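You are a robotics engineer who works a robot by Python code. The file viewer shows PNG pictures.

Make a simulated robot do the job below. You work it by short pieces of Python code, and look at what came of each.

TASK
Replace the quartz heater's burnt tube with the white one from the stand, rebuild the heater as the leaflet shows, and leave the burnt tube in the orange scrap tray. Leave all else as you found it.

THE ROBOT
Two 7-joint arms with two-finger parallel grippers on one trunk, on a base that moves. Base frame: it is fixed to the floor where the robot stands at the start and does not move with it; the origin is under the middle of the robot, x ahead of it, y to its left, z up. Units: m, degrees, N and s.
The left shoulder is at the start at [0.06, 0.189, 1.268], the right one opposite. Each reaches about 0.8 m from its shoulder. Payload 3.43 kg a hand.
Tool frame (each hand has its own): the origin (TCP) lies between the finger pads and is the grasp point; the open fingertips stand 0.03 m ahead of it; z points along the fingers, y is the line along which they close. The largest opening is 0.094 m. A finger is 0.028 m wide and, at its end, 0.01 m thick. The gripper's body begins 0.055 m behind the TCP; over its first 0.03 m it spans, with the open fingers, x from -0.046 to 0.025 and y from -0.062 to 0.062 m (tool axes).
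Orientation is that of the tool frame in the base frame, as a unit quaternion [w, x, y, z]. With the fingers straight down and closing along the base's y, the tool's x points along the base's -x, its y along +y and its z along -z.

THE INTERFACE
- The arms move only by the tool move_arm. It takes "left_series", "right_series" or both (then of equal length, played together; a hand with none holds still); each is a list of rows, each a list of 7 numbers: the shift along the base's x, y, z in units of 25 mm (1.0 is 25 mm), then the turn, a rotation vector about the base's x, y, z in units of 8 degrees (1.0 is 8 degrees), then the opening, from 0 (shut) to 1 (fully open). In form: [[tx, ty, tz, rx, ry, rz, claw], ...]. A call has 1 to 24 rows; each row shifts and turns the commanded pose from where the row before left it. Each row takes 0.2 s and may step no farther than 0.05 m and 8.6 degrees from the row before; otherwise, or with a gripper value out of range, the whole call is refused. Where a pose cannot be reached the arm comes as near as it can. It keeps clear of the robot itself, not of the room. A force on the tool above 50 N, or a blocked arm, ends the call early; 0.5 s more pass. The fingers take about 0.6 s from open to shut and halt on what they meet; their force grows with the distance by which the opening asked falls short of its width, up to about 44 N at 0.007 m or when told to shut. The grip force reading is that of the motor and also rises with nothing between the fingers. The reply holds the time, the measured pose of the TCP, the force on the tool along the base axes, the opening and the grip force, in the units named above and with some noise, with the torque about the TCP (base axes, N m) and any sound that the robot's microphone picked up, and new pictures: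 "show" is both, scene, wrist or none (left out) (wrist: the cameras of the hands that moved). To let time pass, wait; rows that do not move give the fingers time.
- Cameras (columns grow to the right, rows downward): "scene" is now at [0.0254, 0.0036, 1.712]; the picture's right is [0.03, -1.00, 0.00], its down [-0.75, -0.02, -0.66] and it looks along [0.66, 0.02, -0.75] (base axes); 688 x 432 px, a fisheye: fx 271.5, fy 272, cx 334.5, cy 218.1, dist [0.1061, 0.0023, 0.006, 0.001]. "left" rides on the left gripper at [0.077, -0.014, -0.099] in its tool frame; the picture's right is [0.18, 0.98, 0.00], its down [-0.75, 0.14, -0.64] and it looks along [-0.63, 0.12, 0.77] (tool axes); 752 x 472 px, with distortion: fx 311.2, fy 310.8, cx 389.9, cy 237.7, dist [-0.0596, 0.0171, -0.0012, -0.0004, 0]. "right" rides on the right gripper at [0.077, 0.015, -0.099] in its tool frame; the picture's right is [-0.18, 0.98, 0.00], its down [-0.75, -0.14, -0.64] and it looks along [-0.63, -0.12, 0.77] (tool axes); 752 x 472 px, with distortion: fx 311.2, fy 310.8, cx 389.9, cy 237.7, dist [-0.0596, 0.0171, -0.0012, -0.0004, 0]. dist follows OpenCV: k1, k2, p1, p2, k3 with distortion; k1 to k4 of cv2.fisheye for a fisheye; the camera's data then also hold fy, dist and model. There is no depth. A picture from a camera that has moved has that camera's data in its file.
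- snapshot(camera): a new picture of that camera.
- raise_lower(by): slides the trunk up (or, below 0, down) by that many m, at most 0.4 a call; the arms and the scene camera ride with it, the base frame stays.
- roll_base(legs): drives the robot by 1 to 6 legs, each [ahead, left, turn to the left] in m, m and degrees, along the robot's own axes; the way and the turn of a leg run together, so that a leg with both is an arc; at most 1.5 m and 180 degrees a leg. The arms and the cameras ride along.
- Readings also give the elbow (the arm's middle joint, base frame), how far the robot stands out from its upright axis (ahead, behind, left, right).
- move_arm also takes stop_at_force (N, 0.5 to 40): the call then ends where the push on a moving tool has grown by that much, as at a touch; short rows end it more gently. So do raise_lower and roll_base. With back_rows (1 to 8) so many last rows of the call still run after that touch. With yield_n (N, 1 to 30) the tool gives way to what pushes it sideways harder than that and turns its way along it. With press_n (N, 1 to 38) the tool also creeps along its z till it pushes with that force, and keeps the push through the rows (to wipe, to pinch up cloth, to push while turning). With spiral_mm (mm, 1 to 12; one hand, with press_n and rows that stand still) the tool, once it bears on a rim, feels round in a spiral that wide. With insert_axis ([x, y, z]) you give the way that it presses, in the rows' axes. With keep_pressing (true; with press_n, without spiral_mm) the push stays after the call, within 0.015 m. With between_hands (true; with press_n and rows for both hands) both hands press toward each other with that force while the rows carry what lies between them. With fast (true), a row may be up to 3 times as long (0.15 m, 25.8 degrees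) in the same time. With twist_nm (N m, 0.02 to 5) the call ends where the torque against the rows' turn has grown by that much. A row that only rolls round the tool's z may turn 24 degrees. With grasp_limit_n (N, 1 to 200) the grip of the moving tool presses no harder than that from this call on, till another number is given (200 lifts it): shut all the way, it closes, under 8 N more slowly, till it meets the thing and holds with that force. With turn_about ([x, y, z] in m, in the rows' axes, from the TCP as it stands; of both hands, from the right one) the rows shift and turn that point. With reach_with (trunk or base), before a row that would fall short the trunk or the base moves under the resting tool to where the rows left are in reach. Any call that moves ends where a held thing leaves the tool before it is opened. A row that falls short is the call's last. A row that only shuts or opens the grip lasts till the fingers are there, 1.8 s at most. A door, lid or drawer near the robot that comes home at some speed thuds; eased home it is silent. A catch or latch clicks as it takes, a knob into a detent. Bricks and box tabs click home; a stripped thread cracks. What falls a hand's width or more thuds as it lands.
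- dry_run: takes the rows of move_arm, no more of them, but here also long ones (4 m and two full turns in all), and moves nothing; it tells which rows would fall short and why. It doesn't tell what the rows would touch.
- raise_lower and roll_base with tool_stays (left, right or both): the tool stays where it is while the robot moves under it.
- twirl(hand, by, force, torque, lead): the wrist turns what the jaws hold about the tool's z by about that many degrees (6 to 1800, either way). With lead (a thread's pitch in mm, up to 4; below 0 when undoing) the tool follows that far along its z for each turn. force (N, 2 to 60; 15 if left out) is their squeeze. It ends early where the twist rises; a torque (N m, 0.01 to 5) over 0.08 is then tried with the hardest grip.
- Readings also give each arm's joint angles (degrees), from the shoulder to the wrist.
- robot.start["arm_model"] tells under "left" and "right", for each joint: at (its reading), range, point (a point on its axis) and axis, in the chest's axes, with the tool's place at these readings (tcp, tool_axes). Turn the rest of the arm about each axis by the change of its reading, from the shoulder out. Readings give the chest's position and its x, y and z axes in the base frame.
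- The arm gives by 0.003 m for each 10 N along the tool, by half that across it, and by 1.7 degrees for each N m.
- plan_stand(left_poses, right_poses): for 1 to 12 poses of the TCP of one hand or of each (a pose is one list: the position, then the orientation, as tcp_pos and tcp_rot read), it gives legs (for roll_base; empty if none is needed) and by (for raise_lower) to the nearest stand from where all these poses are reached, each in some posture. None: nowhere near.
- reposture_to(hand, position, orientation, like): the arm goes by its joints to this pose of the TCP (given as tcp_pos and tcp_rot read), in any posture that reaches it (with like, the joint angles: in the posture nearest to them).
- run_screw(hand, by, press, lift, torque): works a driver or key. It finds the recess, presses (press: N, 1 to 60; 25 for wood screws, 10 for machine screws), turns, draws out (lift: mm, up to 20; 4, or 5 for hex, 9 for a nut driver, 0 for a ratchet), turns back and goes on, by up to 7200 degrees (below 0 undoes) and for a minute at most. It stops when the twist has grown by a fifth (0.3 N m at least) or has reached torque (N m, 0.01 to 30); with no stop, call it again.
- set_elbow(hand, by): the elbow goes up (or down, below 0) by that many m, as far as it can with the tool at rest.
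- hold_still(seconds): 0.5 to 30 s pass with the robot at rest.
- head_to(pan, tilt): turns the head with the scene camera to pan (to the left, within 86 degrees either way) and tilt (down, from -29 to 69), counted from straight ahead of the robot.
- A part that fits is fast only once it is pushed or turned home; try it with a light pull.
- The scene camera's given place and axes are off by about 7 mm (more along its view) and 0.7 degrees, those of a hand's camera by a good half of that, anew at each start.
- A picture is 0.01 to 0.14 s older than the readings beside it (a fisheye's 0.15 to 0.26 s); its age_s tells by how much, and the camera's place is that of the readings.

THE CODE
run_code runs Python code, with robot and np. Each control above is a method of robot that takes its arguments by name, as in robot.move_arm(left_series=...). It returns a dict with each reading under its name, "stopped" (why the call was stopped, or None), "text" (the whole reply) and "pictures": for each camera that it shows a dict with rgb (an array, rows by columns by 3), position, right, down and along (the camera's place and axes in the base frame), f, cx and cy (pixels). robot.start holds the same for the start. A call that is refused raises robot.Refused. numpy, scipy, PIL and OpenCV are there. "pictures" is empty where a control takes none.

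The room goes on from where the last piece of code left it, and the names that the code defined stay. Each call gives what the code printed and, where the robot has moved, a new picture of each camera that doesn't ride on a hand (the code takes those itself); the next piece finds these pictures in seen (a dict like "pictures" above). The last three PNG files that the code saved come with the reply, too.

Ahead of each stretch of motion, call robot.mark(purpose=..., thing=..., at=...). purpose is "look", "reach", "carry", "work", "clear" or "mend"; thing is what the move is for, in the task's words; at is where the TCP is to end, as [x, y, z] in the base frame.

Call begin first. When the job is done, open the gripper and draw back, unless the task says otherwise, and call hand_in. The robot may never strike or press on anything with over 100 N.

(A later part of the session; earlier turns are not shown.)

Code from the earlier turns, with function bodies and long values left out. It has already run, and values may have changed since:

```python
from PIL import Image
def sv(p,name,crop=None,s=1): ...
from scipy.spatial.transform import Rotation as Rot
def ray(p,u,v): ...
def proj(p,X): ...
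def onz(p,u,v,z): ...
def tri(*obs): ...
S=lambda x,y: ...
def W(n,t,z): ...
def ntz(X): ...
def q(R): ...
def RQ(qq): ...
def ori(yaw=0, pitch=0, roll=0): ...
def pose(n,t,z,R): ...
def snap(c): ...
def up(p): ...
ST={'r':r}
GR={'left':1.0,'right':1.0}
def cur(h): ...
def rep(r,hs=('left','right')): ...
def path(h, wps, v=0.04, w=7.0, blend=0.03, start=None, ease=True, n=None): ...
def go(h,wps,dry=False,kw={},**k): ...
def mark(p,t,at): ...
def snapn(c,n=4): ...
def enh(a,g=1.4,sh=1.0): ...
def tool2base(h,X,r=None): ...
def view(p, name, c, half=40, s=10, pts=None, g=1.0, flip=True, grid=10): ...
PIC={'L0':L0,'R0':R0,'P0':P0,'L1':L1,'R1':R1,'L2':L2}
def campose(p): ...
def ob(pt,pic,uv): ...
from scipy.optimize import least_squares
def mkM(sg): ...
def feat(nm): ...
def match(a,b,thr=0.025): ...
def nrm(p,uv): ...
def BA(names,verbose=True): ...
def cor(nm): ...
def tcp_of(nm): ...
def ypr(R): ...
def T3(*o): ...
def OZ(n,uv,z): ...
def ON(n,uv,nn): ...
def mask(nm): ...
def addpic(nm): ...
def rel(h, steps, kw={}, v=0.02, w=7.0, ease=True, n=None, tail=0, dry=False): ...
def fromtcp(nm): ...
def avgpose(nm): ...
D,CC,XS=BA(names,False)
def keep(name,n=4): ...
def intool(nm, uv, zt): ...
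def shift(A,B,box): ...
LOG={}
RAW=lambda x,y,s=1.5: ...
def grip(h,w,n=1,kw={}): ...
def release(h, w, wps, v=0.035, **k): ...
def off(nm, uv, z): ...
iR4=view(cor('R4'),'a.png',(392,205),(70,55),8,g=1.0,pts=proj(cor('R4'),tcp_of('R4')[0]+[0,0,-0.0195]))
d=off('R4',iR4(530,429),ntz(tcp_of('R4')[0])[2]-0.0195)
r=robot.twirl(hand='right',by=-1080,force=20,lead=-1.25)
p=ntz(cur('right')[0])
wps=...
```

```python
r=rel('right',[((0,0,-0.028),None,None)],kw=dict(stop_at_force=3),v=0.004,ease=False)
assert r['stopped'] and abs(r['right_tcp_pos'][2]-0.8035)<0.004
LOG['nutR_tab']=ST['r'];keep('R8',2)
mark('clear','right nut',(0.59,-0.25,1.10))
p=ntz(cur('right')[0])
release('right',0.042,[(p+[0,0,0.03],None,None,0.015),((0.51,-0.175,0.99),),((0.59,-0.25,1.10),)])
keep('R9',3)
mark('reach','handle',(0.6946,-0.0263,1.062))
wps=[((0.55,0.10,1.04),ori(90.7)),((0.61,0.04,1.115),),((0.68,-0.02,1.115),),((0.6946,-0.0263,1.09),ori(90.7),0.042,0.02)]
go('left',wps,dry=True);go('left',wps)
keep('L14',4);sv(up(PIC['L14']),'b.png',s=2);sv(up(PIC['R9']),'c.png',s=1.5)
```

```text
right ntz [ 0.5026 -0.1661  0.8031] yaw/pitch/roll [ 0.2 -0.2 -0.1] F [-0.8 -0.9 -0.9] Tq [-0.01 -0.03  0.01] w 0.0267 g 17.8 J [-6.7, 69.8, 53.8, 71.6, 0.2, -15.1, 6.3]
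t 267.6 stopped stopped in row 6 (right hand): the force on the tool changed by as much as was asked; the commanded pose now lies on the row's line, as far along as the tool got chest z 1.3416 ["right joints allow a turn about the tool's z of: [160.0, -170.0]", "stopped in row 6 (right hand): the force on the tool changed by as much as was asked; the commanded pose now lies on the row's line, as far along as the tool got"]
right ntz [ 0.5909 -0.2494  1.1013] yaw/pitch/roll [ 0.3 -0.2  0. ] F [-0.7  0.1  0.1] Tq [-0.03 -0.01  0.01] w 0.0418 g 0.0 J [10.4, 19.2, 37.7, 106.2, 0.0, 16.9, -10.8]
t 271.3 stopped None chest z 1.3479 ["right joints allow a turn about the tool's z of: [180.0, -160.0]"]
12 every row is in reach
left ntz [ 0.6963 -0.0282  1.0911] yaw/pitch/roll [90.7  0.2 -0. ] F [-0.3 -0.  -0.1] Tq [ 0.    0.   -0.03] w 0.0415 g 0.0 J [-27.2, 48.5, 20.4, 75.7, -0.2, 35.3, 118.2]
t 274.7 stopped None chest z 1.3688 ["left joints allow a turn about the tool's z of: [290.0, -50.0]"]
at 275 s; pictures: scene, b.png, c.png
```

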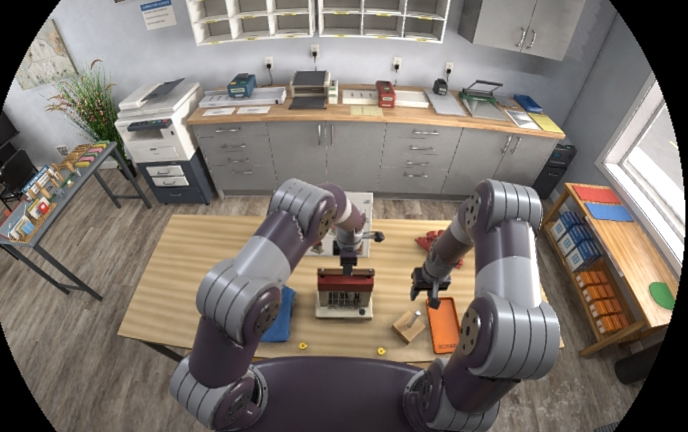

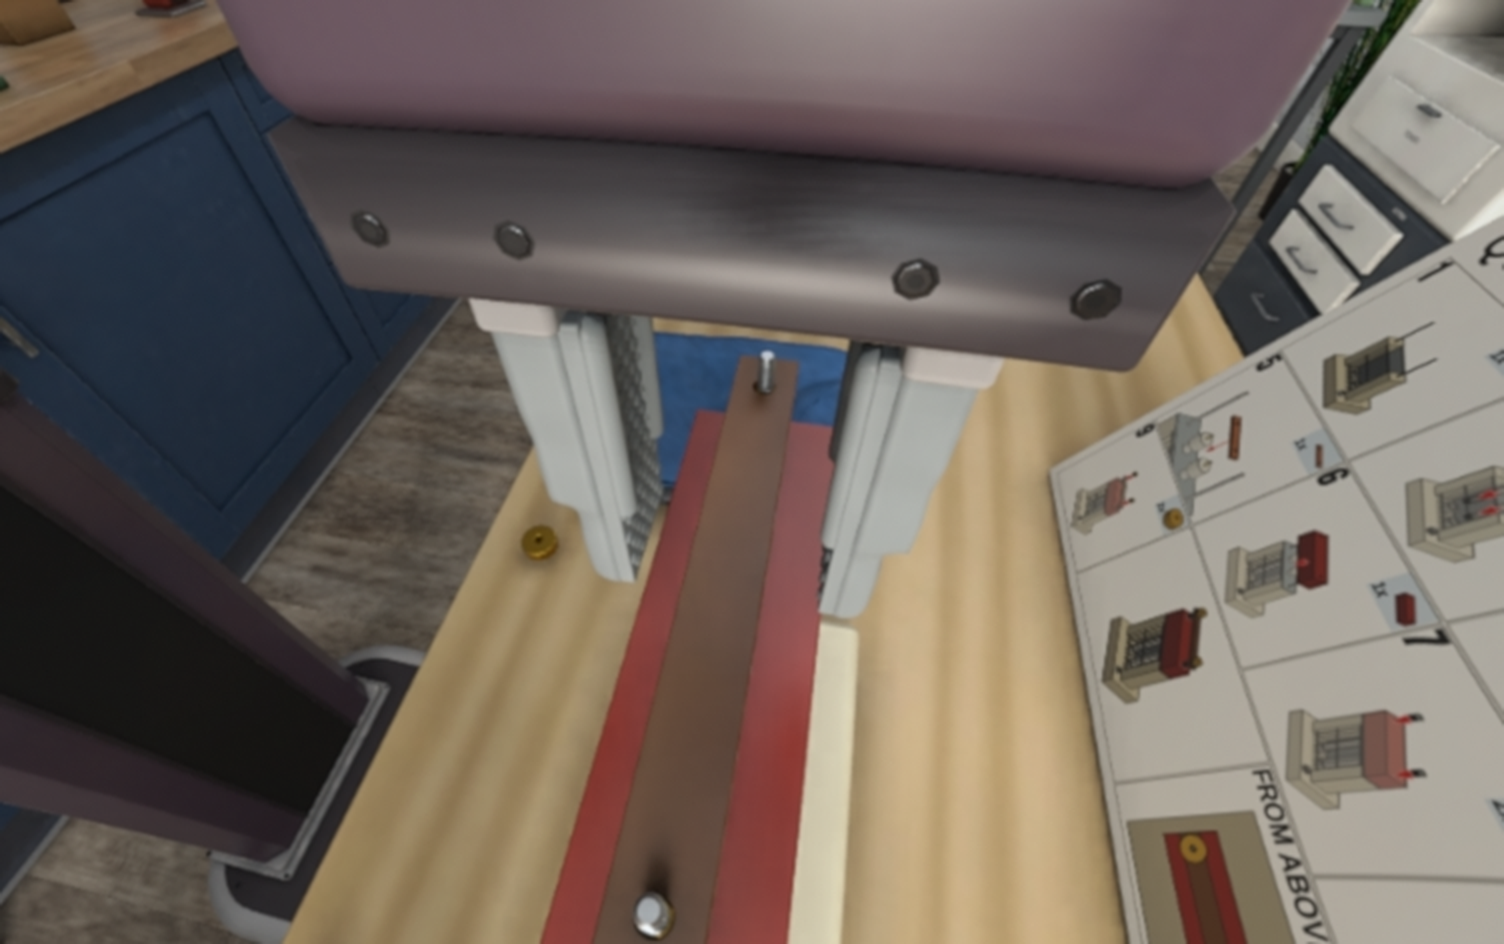

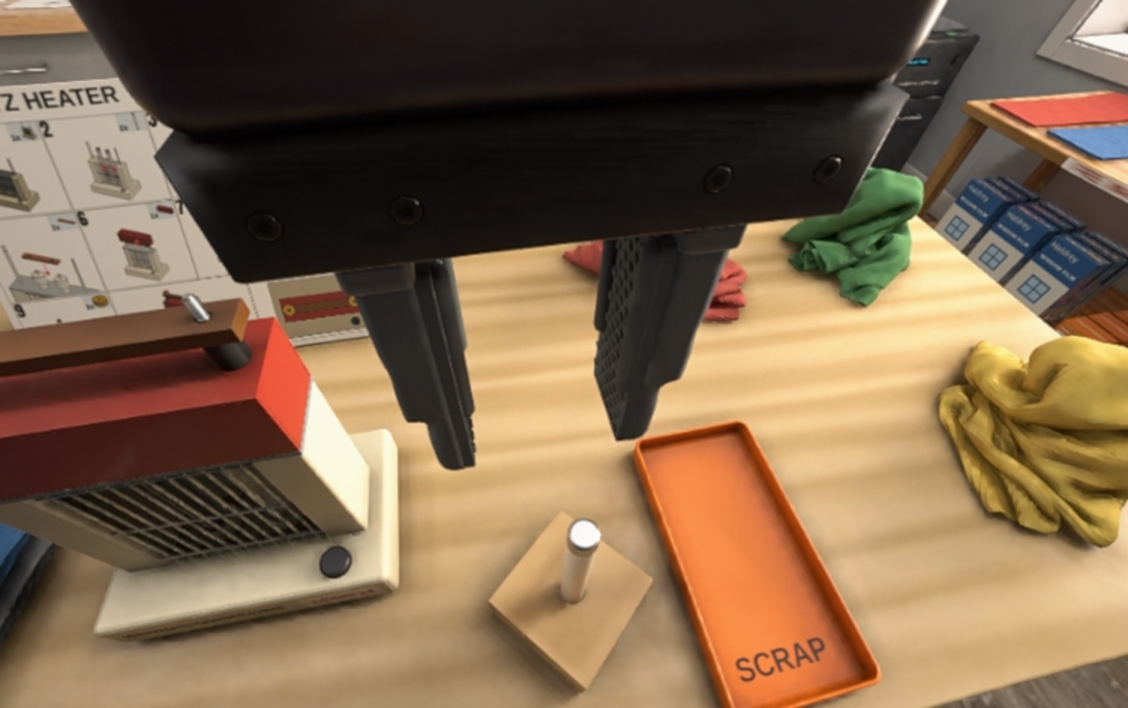

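```python
RL=ntz(XS['rodL']);RR=ntz(XS['rodR']);RL[2]=RR[2]=1.055
def multi(items,name,half=25,s=10,g=1.3):
    # items: list of (picname, ntz point or pixel); tiles side by side, returns inverse maps
    ims=[];inv=[]
    for nm,X in items:
        p=cor(nm);c=proj(p,W(*X))[0] if len(X)==3 else np.array(X)
        f=view(p,'_t.png',c,half,s,[c],g=g if nm[0]=='L' else g*0.8);ims.append(np.array(Image.open('_t.png')));inv.append(f)
    import os;os.remove('_t.png')
    w=ims[0].shape[1];Image.fromarray(np.concatenate(ims,1)).save(name)
    return lambda X,Y: inv[int(X//w)](X%w,Y)
m14=multi([('L14',RL),('L14',RR)],'a.png',half=28,s=12)
```

```text
at 275 s; pictures: a.png
```

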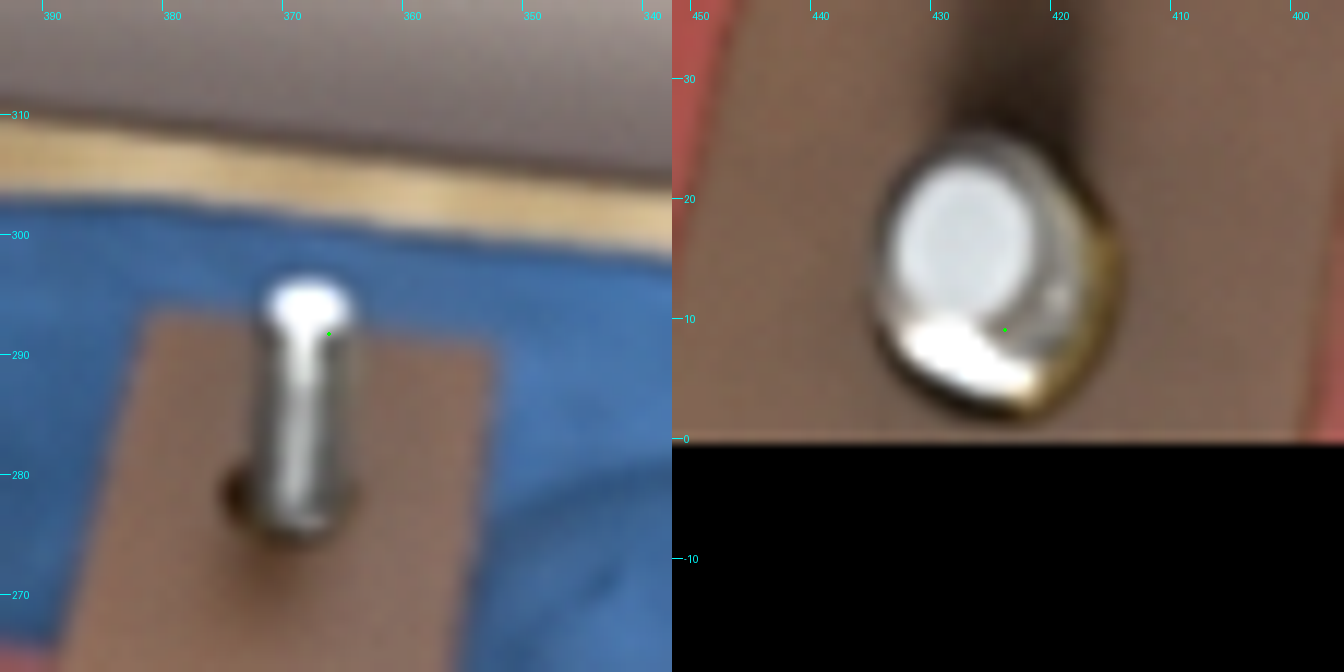

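```python
def loc(nm,pts,yaw=True,sp=(3,3,1.5),sy=0.3):
    p=cor(nm);c,Rc=campose(p);t,Rt=tcp_of(nm)
    xs=[nrm(p,uv)[0] for X,uv in pts]
    def f(x):
        Ry=Rot.from_euler('z',x[3],degrees=True);c2=t+Ry.apply(c-t)+W(*x[:3])*1e-3;R2=Ry*Rc;o=[]
        for (X,uv),xx in zip(pts,xs):
            k=R2.inv().apply(W(*X)-c2);o+=list((k[:2]/k[2]-xx[:2])*311/0.4)
        return np.r_[o,x[:3]/sp,x[3]/sy]
    s=least_squares(f,np.zeros(4));x=s.x
    print('loc',nm,'corr mm/deg',x.round(2),'res px',(s.fun[:-4]*0.4).round(1),'tcp',ntz(t)+x[:3]*1e-3,'ypr',ypr(Rt)+[x[3],0,0])
    return ntz(t)+x[:3]*1e-3,ypr(Rt)+[x[3],0,0]
t,y=loc('L14',[(RL,m14(309,304)),(RR,m14(964,240))])
dz=t[2]-ntz(tcp_of('L14')[0])[2];dd=t-ntz(tcp_of('L14')[0])
for nm,uv in dict(holeL=m14(290,495),holeR=m14(1000,280),cL1=m14(146,312),cL2=m14(499,348),e1=RAW(597,935,2),e2=RAW(708,935,2)).items(): print(nm,OZ('L14',uv,1.041-dz)+dd)
```

```text
loc L14 corr mm/deg [ 1.61 -1.94 -0.3   0.11] res px [ 0. -0. -0. -0.] tcp [ 0.6975 -0.0303  1.0912] ypr [90.801  0.14  -0.03 ]
holeL [0.6935 0.0513 1.041 ]
holeR [ 0.6953 -0.1047  1.041 ]
cL1 [0.6824 0.066  1.041 ]
cL2 [0.7041 0.0668 1.041 ]
e1 [ 0.685  -0.1099  1.041 ]
e2 [ 0.7063 -0.1056  1.041 ]
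at 275 s; pictures: none, as the robot has not moved
```

```python
CMD={'left':W(0.6953,-0.0264,1.0893),'right':cur('right')[0]}
def mv(h,rows,kw={},quiet=False):
    for i in range(0,len(rows),24):
        r=robot.move_arm(**{h+'_series':rows[i:i+24]},**kw);ST['r']=r
        CMD[h]=CMD[h]+np.sum(np.array(rows[i:i+24])[:,:3],0)*0.025
        if r['stopped'] or any(k in kw for k in('press_n','yield_n','spiral_mm')): CMD[h]=cur(h)[0]
        if r['stopped']: break
    GR[h]=rows[-1][6];rep(r,(h,));print('   track err mm',(ntz(cur(h)[0]-CMD[h])*1e3).round(1));return r
def rep(r,hs=('left','right')):
    for h in hs:
        print(h,'ntz',ntz(r[h+'_tcp_pos']),'ypr',ypr(RQ(r[h+'_tcp_rot'])).round(1),'F',ntz(r[h+'_ft_force']).round(1),'Tq',ntz(r[h+'_wrist_torque']).round(2),'w',r[h+'_gripper_width'],'g',r[h+'_grasp_force'],'J',r[h+'_joint angles'])
    ex=[l for l in r['text'].split('\n') if not l.startswith(('left_','right_','trunk travel','robot x','stands out','chest','head pan','clock','left joints','right joints','stopped'))]
    print('t',r.get('clock'),'stopped',r['stopped'],'chest z',r['chest position'][2],ex)
def go(h,wps,dry=False,kw={},pre=[],post=[],**k):
    rows=pre+path(h,wps,start=(CMD[h],cur(h)[1]),**k)+post
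    if dry:
        print(len(rows),robot.dry_run(**{h+'_series':rows[:24]})['text']);return
    return mv(h,rows,kw)
def rel(h,steps,kw={},v=0.02,w=7.0,ease=True,n=None,tail=0,dry=False,post=[],rho=0.5,pre=[]):
    p0,R0_=cur(h);wps=[];e=ntz(p0-CMD[h])*(1-rho)
    for s in steps:
        wps.append((ntz(p0)+np.array(s[0])+e,(s[1]*R0_) if len(s)>1 and s[1] is not None else None,s[2] if len(s)>2 else None,*s[3:]))
    rows=pre+path(h,wps,v=v,w=w,ease=ease,n=n)+post
    rows+= [[0,0,0,0,0,0,rows[-1][6]]]*tail
    if dry: print(len(rows),robot.dry_run(**{h+'_series':rows[:24]})['text']);return
    return mv(h,rows,kw)
def still(w,n=1): return [[0,0,0,0,0,0,min(1,w/0.094)]]*n
def release(h,w,wps,v=0.035,**k):
    GR[h]=min(1,w/0.094);return go(h,wps,pre=still(w),v=v,**k)
def cpos(h): return ntz(CMD[h])
d=np.array([0.6944,-0.0266,1.062])-t
rel('left',[((d[0],d[1],-0.014),None,0.038),(d,None,0.032)],v=0.01,post=still(0,3),kw=dict(grasp_limit_n=20))
keep('L15',4);LOG['handle_on']=ST['r']
m15=multi([('L15',RL),('L15',RR)],'a.png',half=28,s=12);sv(up(PIC['L15']),'b.png',s=1.5)
```

```text
left ntz [ 0.6929 -0.0244  1.0615] ypr [90.7 -0.1  0.2] F [-0.4  0.1 -0.2] Tq [-0.02 -0.01 -0.03] w 0.0214 g 16.9 J [-26.7, 51.8, 21.6, 74.3, 0.2, 32.2, 117.4]
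t 277.2 stopped None chest z 1.3688 []
   track err mm [ 0.3 -0.8  0.5]
at 277 s; pictures: scene, a.png, b.png
```

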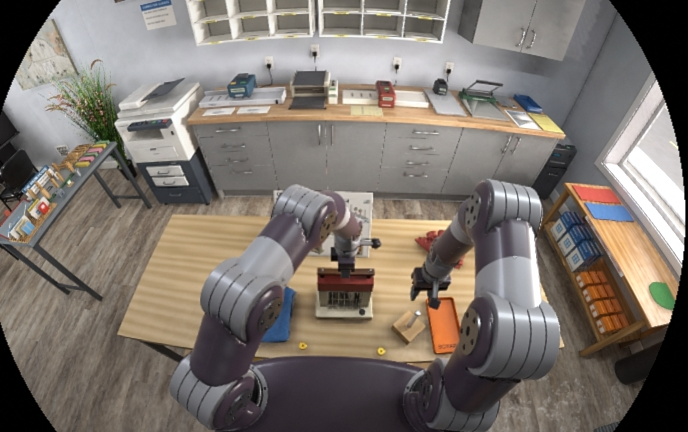

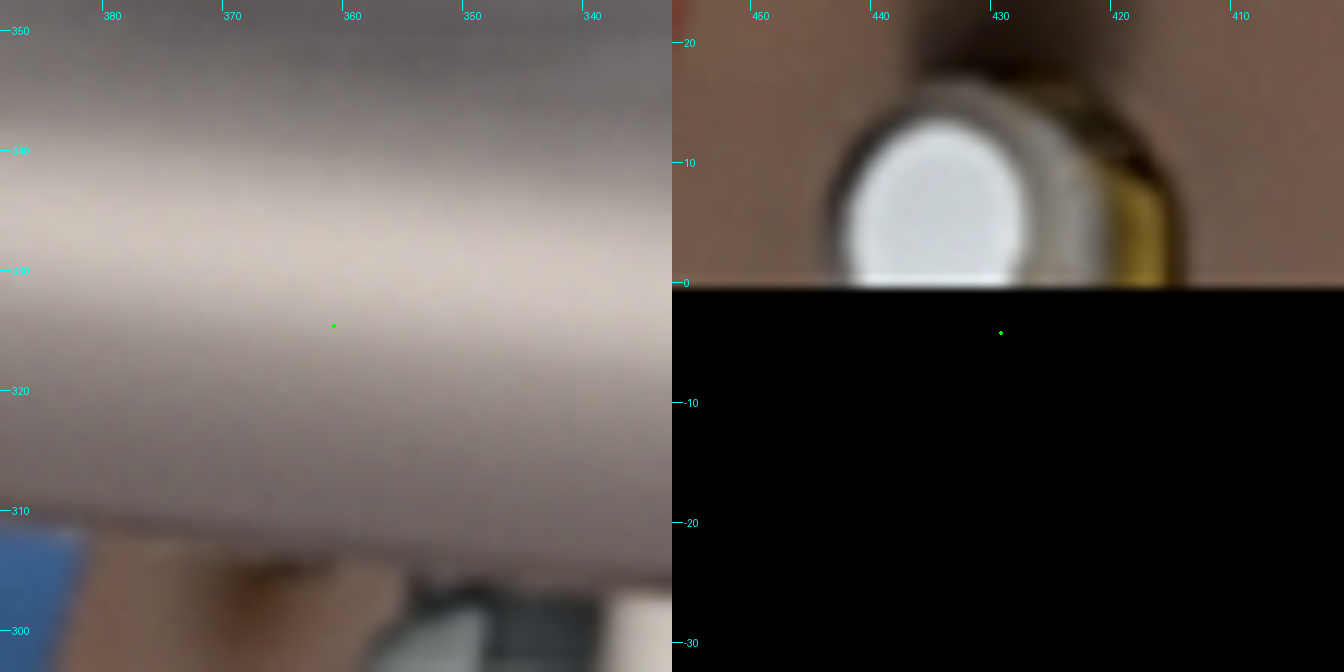

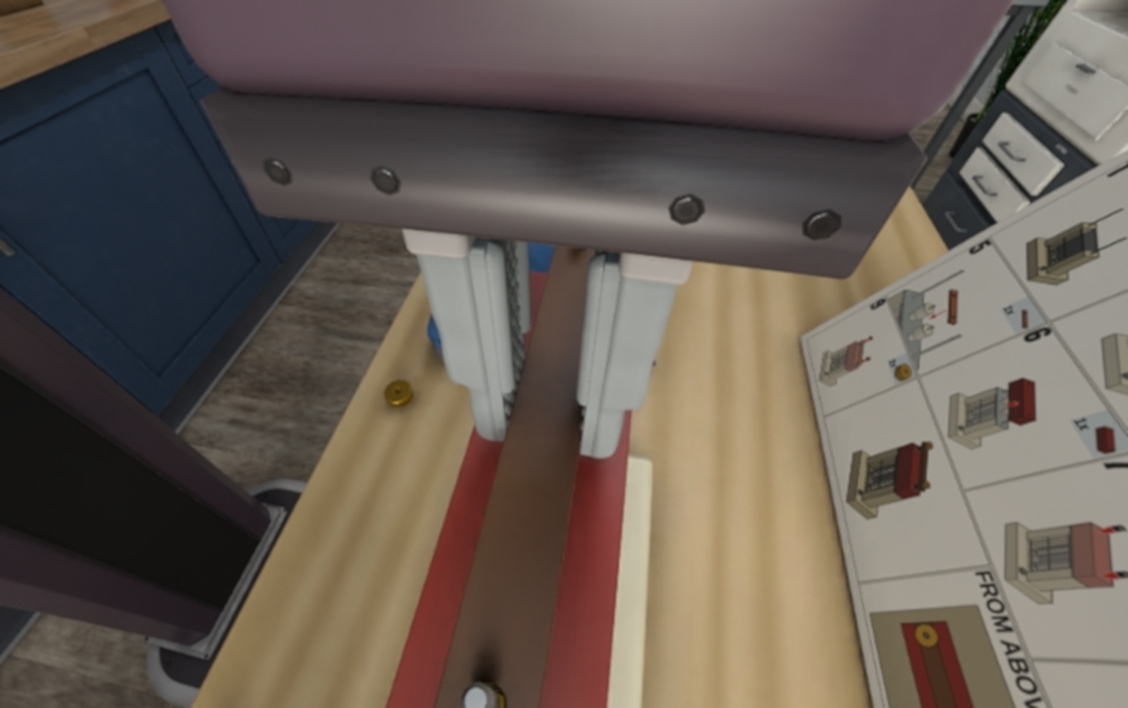

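```python
mark('carry','handle',(0.505,-0.025,0.804))
r=rel('left',[((0,0,0.032),None,None)],v=0.005,ease=False,kw=dict(stop_at_force=8),rho=1)
keep('L16',3);LOG['handle_up']=ST['r'];sv(up(PIC['L16']),'b.png',s=1.5)
assert not r['stopped']
wps=[((0.67,-0.025,1.105),),((0.59,-0.025,1.085),),((0.53,-0.025,0.98),),((0.505,-0.025,0.82),ori(90))]
go('left',wps,dry=True);go('left',wps)
keep('L17',3);sv(up(PIC['L17']),'c.png',s=1.5)
```

```text
left ntz [ 0.6917 -0.0231  1.0945] ypr [90.8 -0.1  0.1] F [-1.1 -0.9 -0.1] Tq [-0.04  0.05  0.03] w 0.0214 g 17.1 J [-26.7, 47.1, 21.1, 77.0, 0.2, 34.7, 117.5]
t 279.0 stopped None chest z 1.3688 []
   track err mm [-1.   0.5  1.5]
12 every row is in reach
left ntz [ 0.5042 -0.0264  0.8199] ypr [89.8 -0.1 -0.2] F [-0.2 -0.3  0.3] Tq [ 0.   -0.02 -0.02] w 0.0214 g 17.3 J [-43.5, 73.7, 44.1, 63.3, 2.9, -1.4, 130.5]
t 281.9 stopped None chest z 1.3573 []
   track err mm [-0.8 -1.4 -0.1]
at 282 s; pictures: scene, b.png, c.png
```

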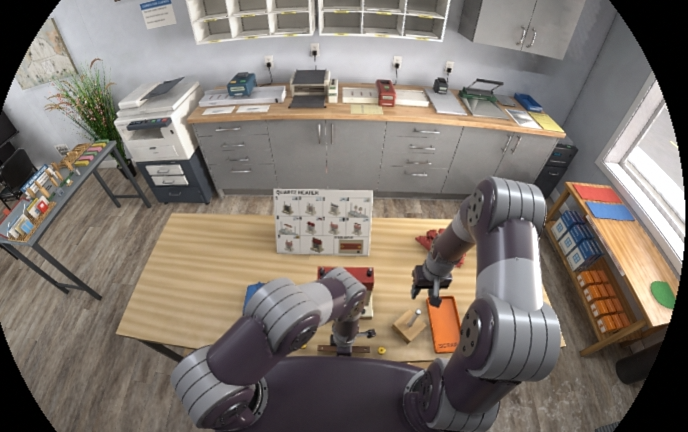

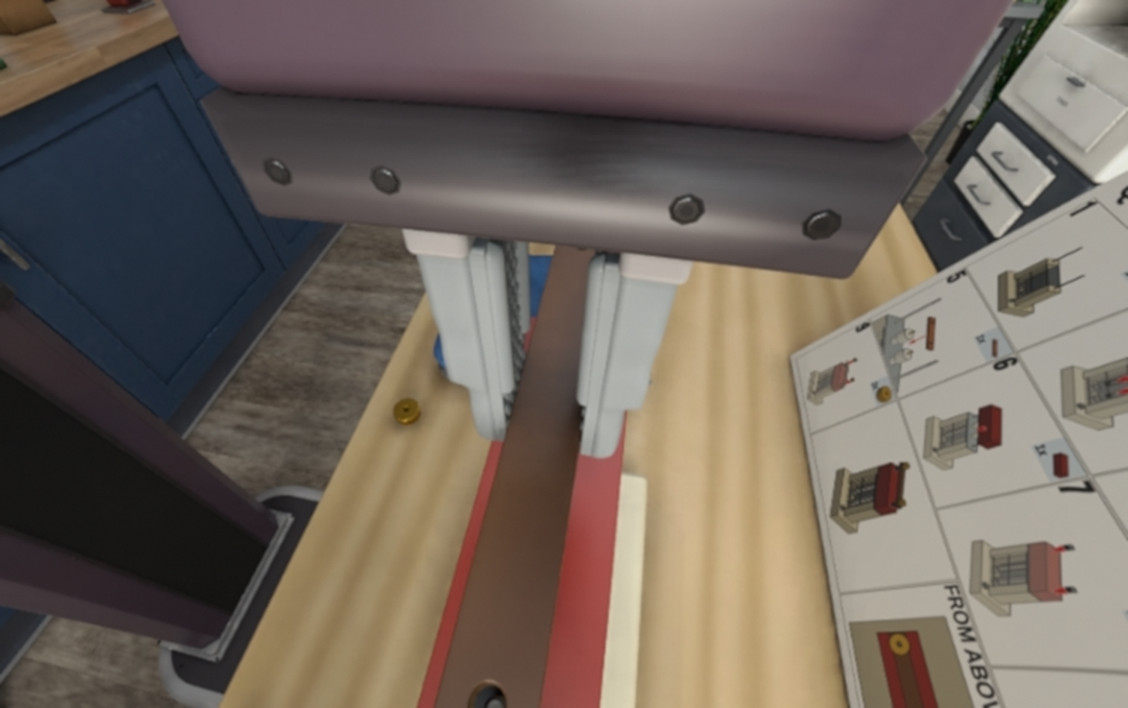

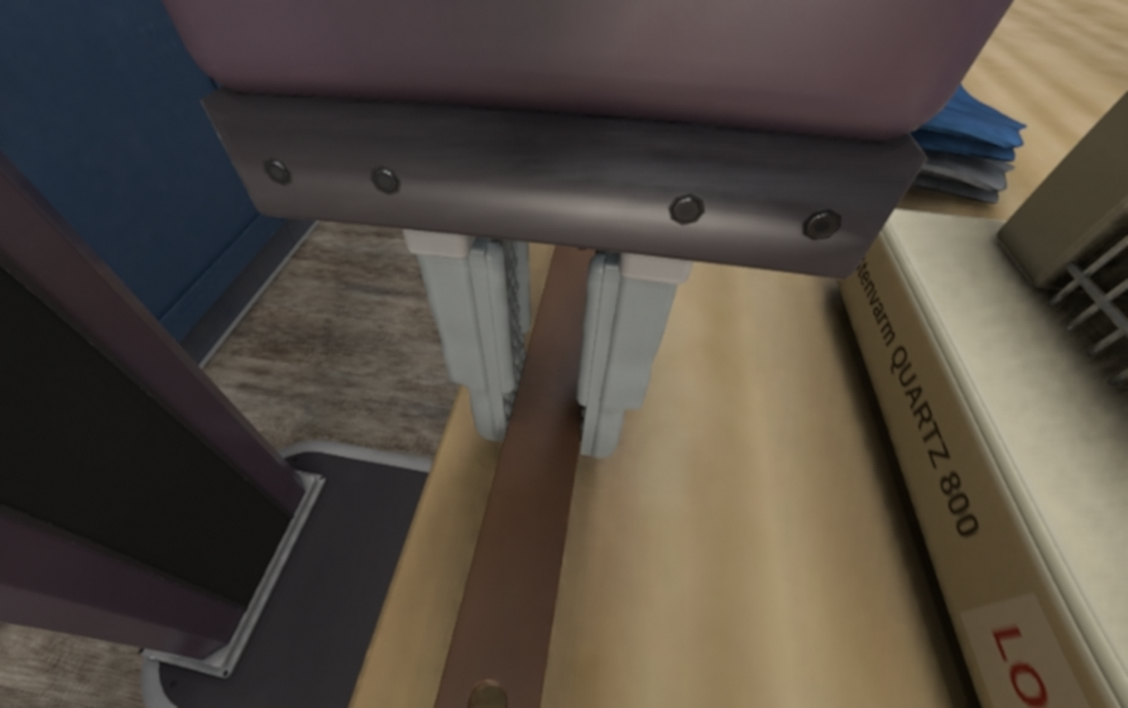

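```python
r=rel('left',[((0,0,-0.028),None,None)],kw=dict(stop_at_force=3),v=0.004,ease=False,rho=1)
assert r['stopped'] and abs(r['left_tcp_pos'][2]-0.8035)<0.004
LOG['handle_tab']=ST['r'];keep('L18',2)
mark('reach','left spacer',(0.6937,0.0519,1.042))
p=cpos('left')
wps=[(p+[0,0,0.03],None,None,0.015),((0.53,-0.01,0.97),None,0.04),((0.60,0.025,1.08),),((0.67,0.048,1.11),),((0.6925,0.0525,1.095),ori(90),0.04,0.02)]
release('left',0.036,wps)
keep('L19',4);sv(up(PIC['L19']),'b.png',s=1.5)
m19=multi([('L19',RL+[0,0,-0.015]),('L19',RR)],'a.png',half=40,s=9)
```

```text
left ntz [ 0.5052 -0.0262  0.7998] ypr [89.8 -0.1 -0.1] F [-0.5 -0.2 -0.2] Tq [-0.02  0.03  0.02] w 0.0214 g 17.0 J [-43.3, 78.7, 42.6, 59.1, 2.9, -0.6, 130.4]
t 283.8 stopped stopped in row 7 (left hand): the force on the tool changed by as much as was asked; the commanded pose now lies on the row's line, as far along as the tool got chest z 1.3572 []
   track err mm [0. 0. 0.]
left ntz [0.6914 0.0525 1.0944] ypr [89.8 -0.1 -0.1] F [ 0.2 -0.2 -0.2] Tq [ 0.01 -0.01  0.  ] w 0.04 g 0.2 J [-17.8, 38.2, 30.2, 79.9, 0.1, 31.4, 107.7]
t 288.6 stopped None chest z 1.3622 []
   track err mm [-1.1 -0.  -0.6]
at 289 s; pictures: scene, b.png, a.png
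```

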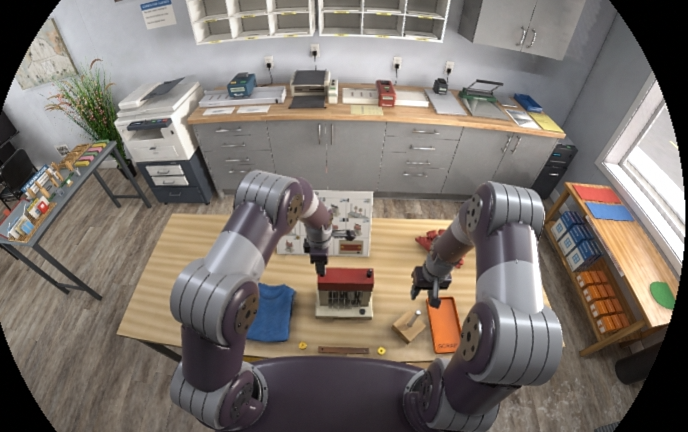

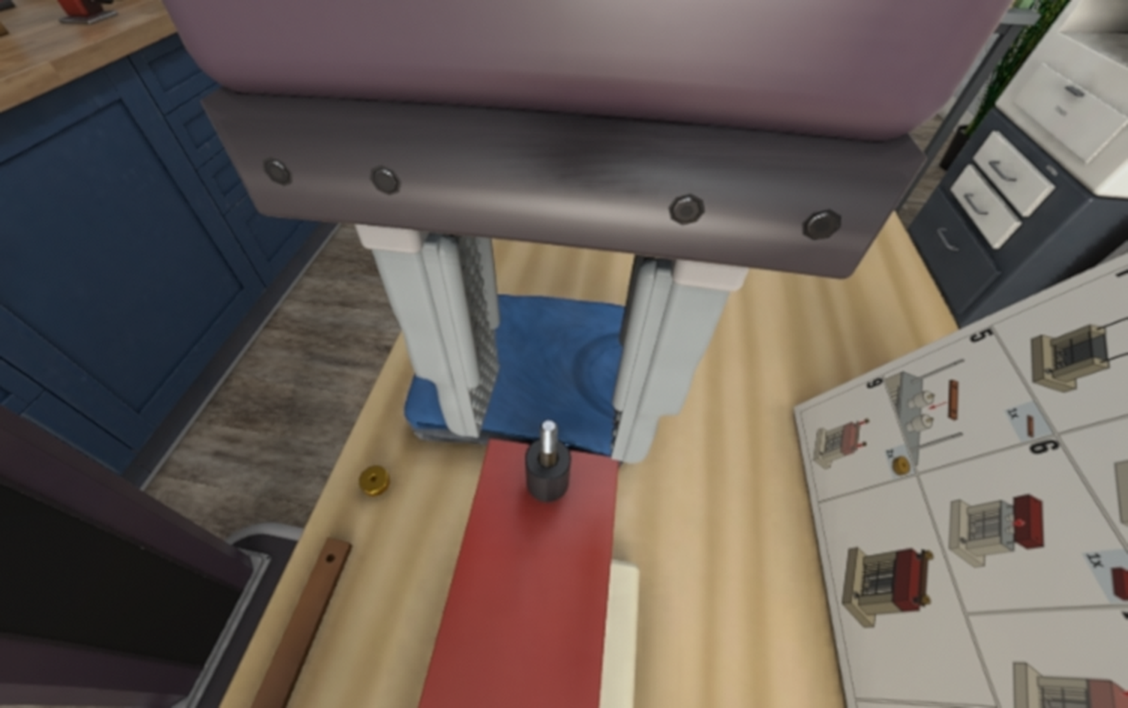

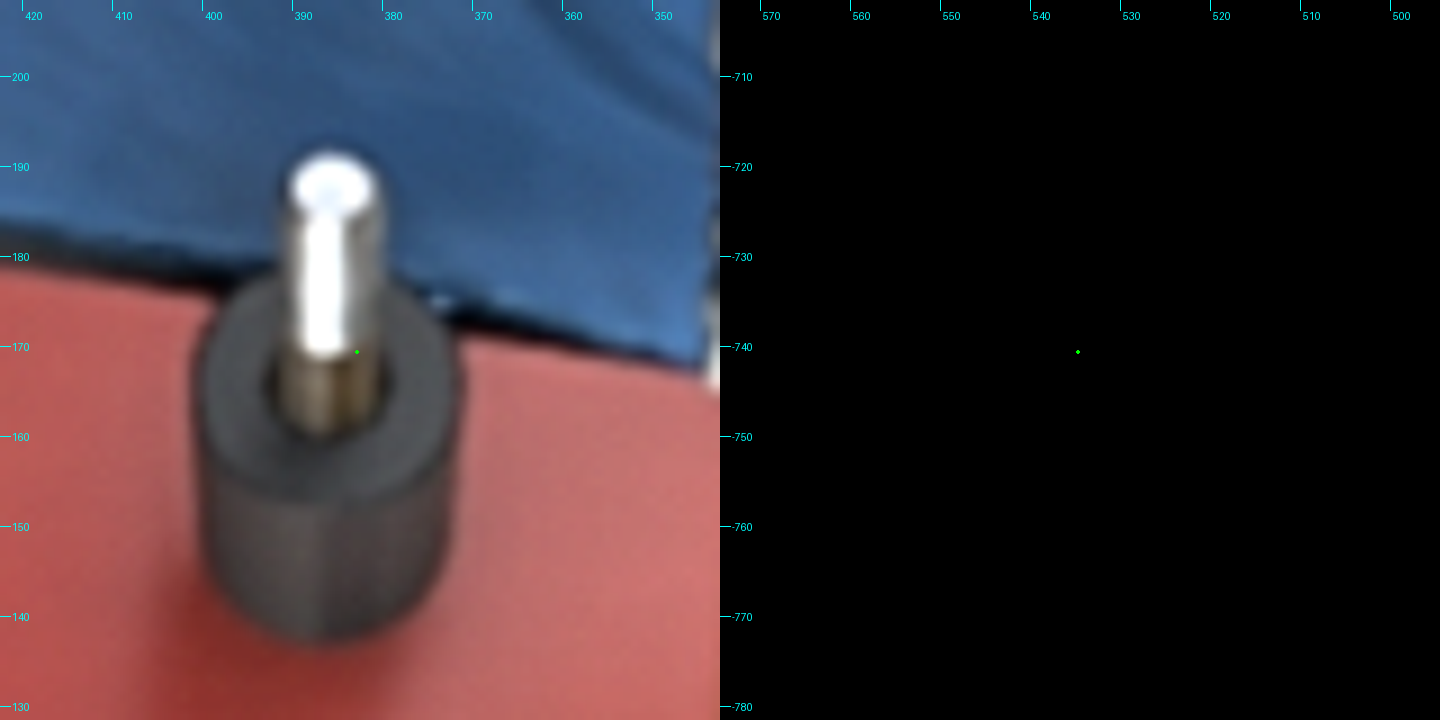

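```python
t,y=loc('L19',[(RL,m19(332,187)),(RL*[1,1,0]+[0,0,1.0313],m19(328,384))],sp=(3,3,1))
print([OZ('L19',m19(*uv),1.0313) for uv in((192,384),(466,384),(328,503))])
d=np.array([RL[0],RL[1],1.0425])-t
rel('left',[((d[0],d[1],-0.015),None,0.036),(d,None,0.028)],v=0.014,post=still(0,3),kw=dict(grasp_limit_n=15))
keep('L20',3);LOG['spL_on']=ST['r'];iL20=view(cor('L20'),'a.png',(385,225),(70,70),7,g=1.3)
```

```text
loc L19 corr mm/deg [ 2.   -1.89 -0.44 -0.  ] res px [ 0.  -0.3 -0.   0.3] tcp [0.6944 0.051  1.0947] ypr [89.7999 -0.07   -0.12  ]
[array([0.6831, 0.0522, 1.0313]), array([0.7003, 0.0553, 1.0313]), array([0.693 , 0.0458, 1.0313])]
left ntz [0.6929 0.0538 1.0427] ypr [90.1  0.2  0. ] F [-1.1 -0.1 -0.2] Tq [0.01 0.01 0.02] w 0.0171 g 12.8 J [-17.8, 44.9, 31.3, 76.1, -0.4, 27.8, 108.3]
t 291.5 stopped None chest z 1.3549 []
   track err mm [1.6 0.5 0.2]
at 292 s; pictures: scene, a.png
```

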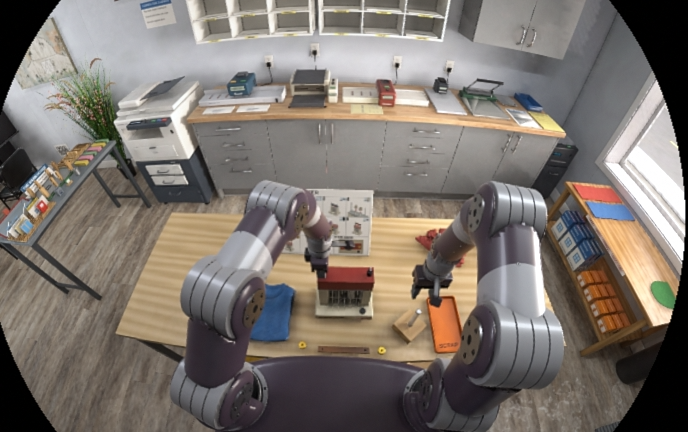

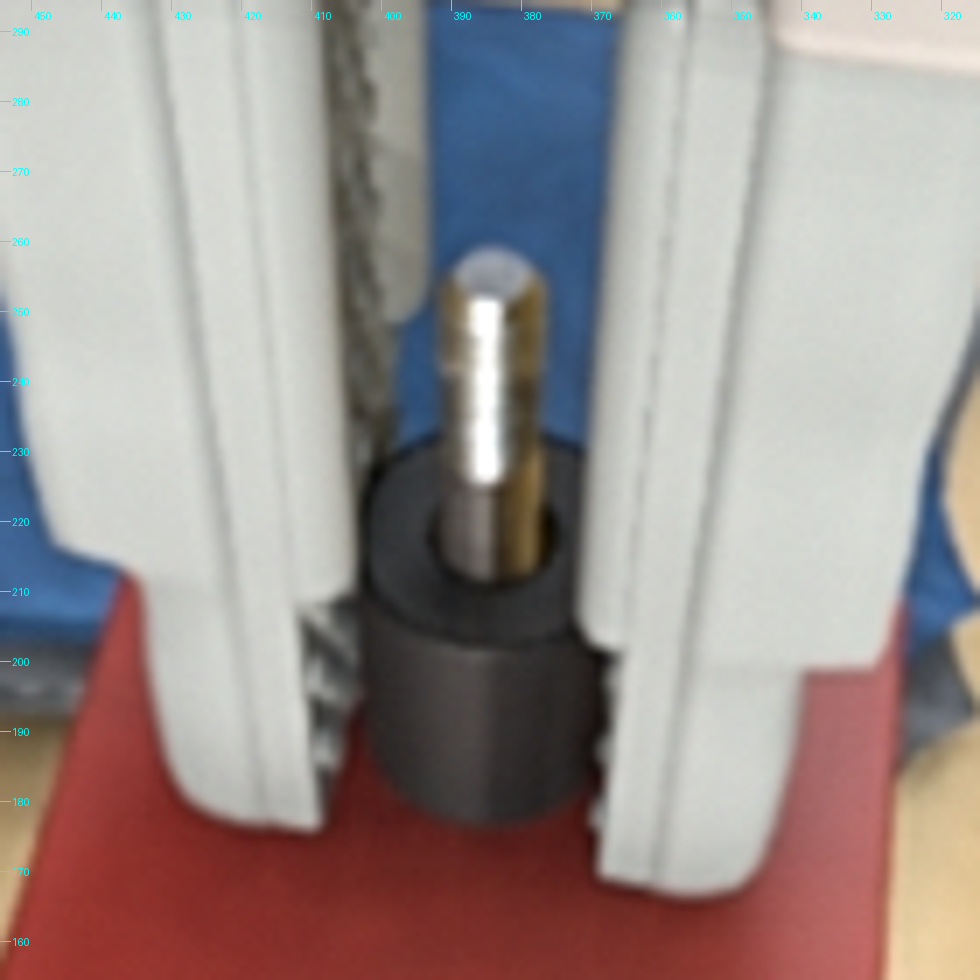

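```python
mark('carry','left spacer',(0.572,0.125,0.805))
p=cpos('left')
wps=[(p+[0,0,0.062],None,None,0.013),((0.66,0.075,1.115),),((0.59,0.115,1.06),),((0.572,0.125,0.94),),((0.572,0.125,0.817),ori(90))]
go('left',wps)
r=rel('left',[((0,0,-0.022),None,None)],kw=dict(stop_at_force=2.5),v=0.004,ease=False,rho=1)
keep('L21',2);LOG['spL_tab']=ST['r'];sv(up(PIC['L21']),'b.png',s=1.5)
```

```text
left ntz [0.5733 0.123  0.8164] ypr [90.2 -0.1  0.1] F [0.3 0.5 0.5] Tq [-0.01  0.    0.02] w 0.0171 g 13.2 J [-11.7, 74.7, 40.2, 69.3, -2.2, -4.1, 104.1]
t 295.2 stopped None chest z 1.3506 []
   track err mm [ 1.3 -2.  -0.6]
left ntz [0.5718 0.1263 0.802 ] ypr [90.2 -0.1  0.1] F [ 0.2 -0.2 -0.5] Tq [ 0.01 -0.    0.01] w 0.0171 g 12.9 J [-11.6, 77.8, 39.5, 66.7, -2.2, -4.1, 104.0]
t 296.9 stopped stopped in row 6 (left hand): the force on the tool changed by as much as was asked; the commanded pose now lies on the row's line, as far along as the tool got chest z 1.3505 []
   track err mm [0. 0. 0.]
at 297 s; pictures: scene, b.png
```

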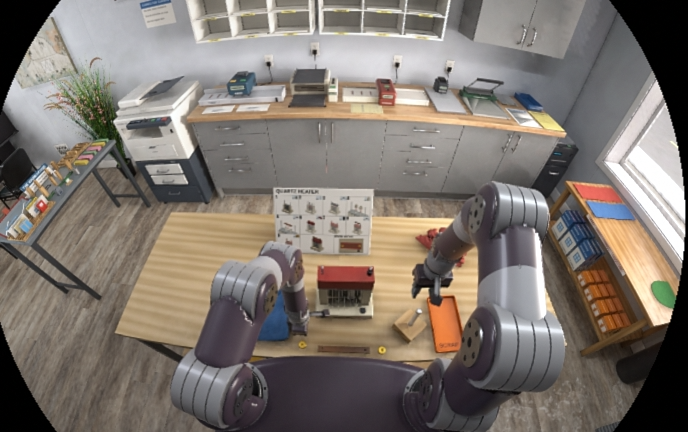

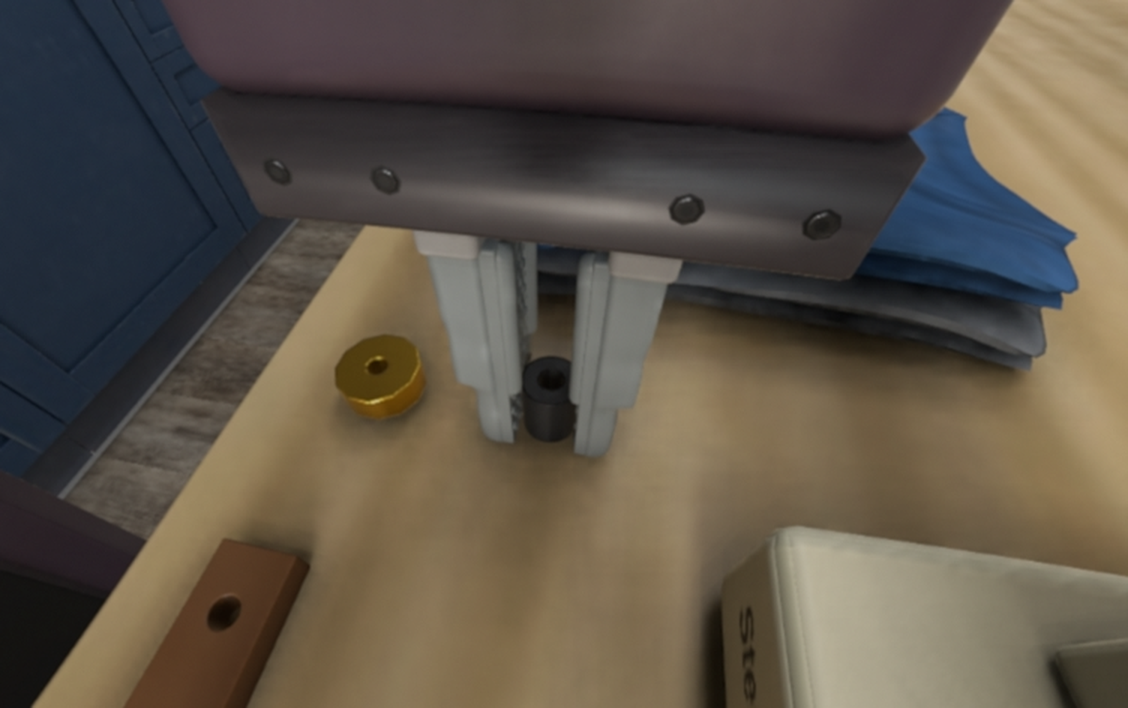

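```python
mark('clear','left spacer',(0.572,0.125,0.95))
p=cpos('left')
release('left',0.032,[(p+[0,0,0.035],None,None,0.015),((0.572,0.125,0.95),)])
keep('L22',2)
CMD['right']=cur('right')[0]
mark('reach','right spacer',(RR[0],RR[1],1.0425))
go('right',[((0.67,-0.13,1.115),ori(0)),((0.695,-0.104,1.097),ori(0),0.04,0.02)])
keep('R10',4);sv(up(PIC['R10']),'b.png',s=1.5)
m10=multi([('R10',RR+[0,0,-0.015]),('R10',RL+[0,0,-0.015])],'a.png',half=40,s=9)
```

```text
left ntz [0.5712 0.1245 0.9508] ypr [90.2 -0.1 -0.1] F [ 0.4 -0.2 -0.7] Tq [-0.03  0.04 -0.01] w 0.032 g 0.1 J [-11.6, 45.7, 43.5, 93.4, -3.0, -2.8, 104.8]
t 299.4 stopped None chest z 1.3506 []
   track err mm [-0.8 -0.5  0.8]
right ntz [ 0.6946 -0.1025  1.097 ] ypr [-0.2  0.2 -0.2] F [0.3 0.1 0. ] Tq [-0.02  0.01  0.01] w 0.0408 g 0.1 J [-12.3, 30.3, 40.7, 74.8, -0.4, 33.9, 12.7]
t 301.6 stopped None chest z 1.3505 []
   track err mm [-0.4  1.5  0. ]
at 302 s; pictures: scene, b.png, a.png
```

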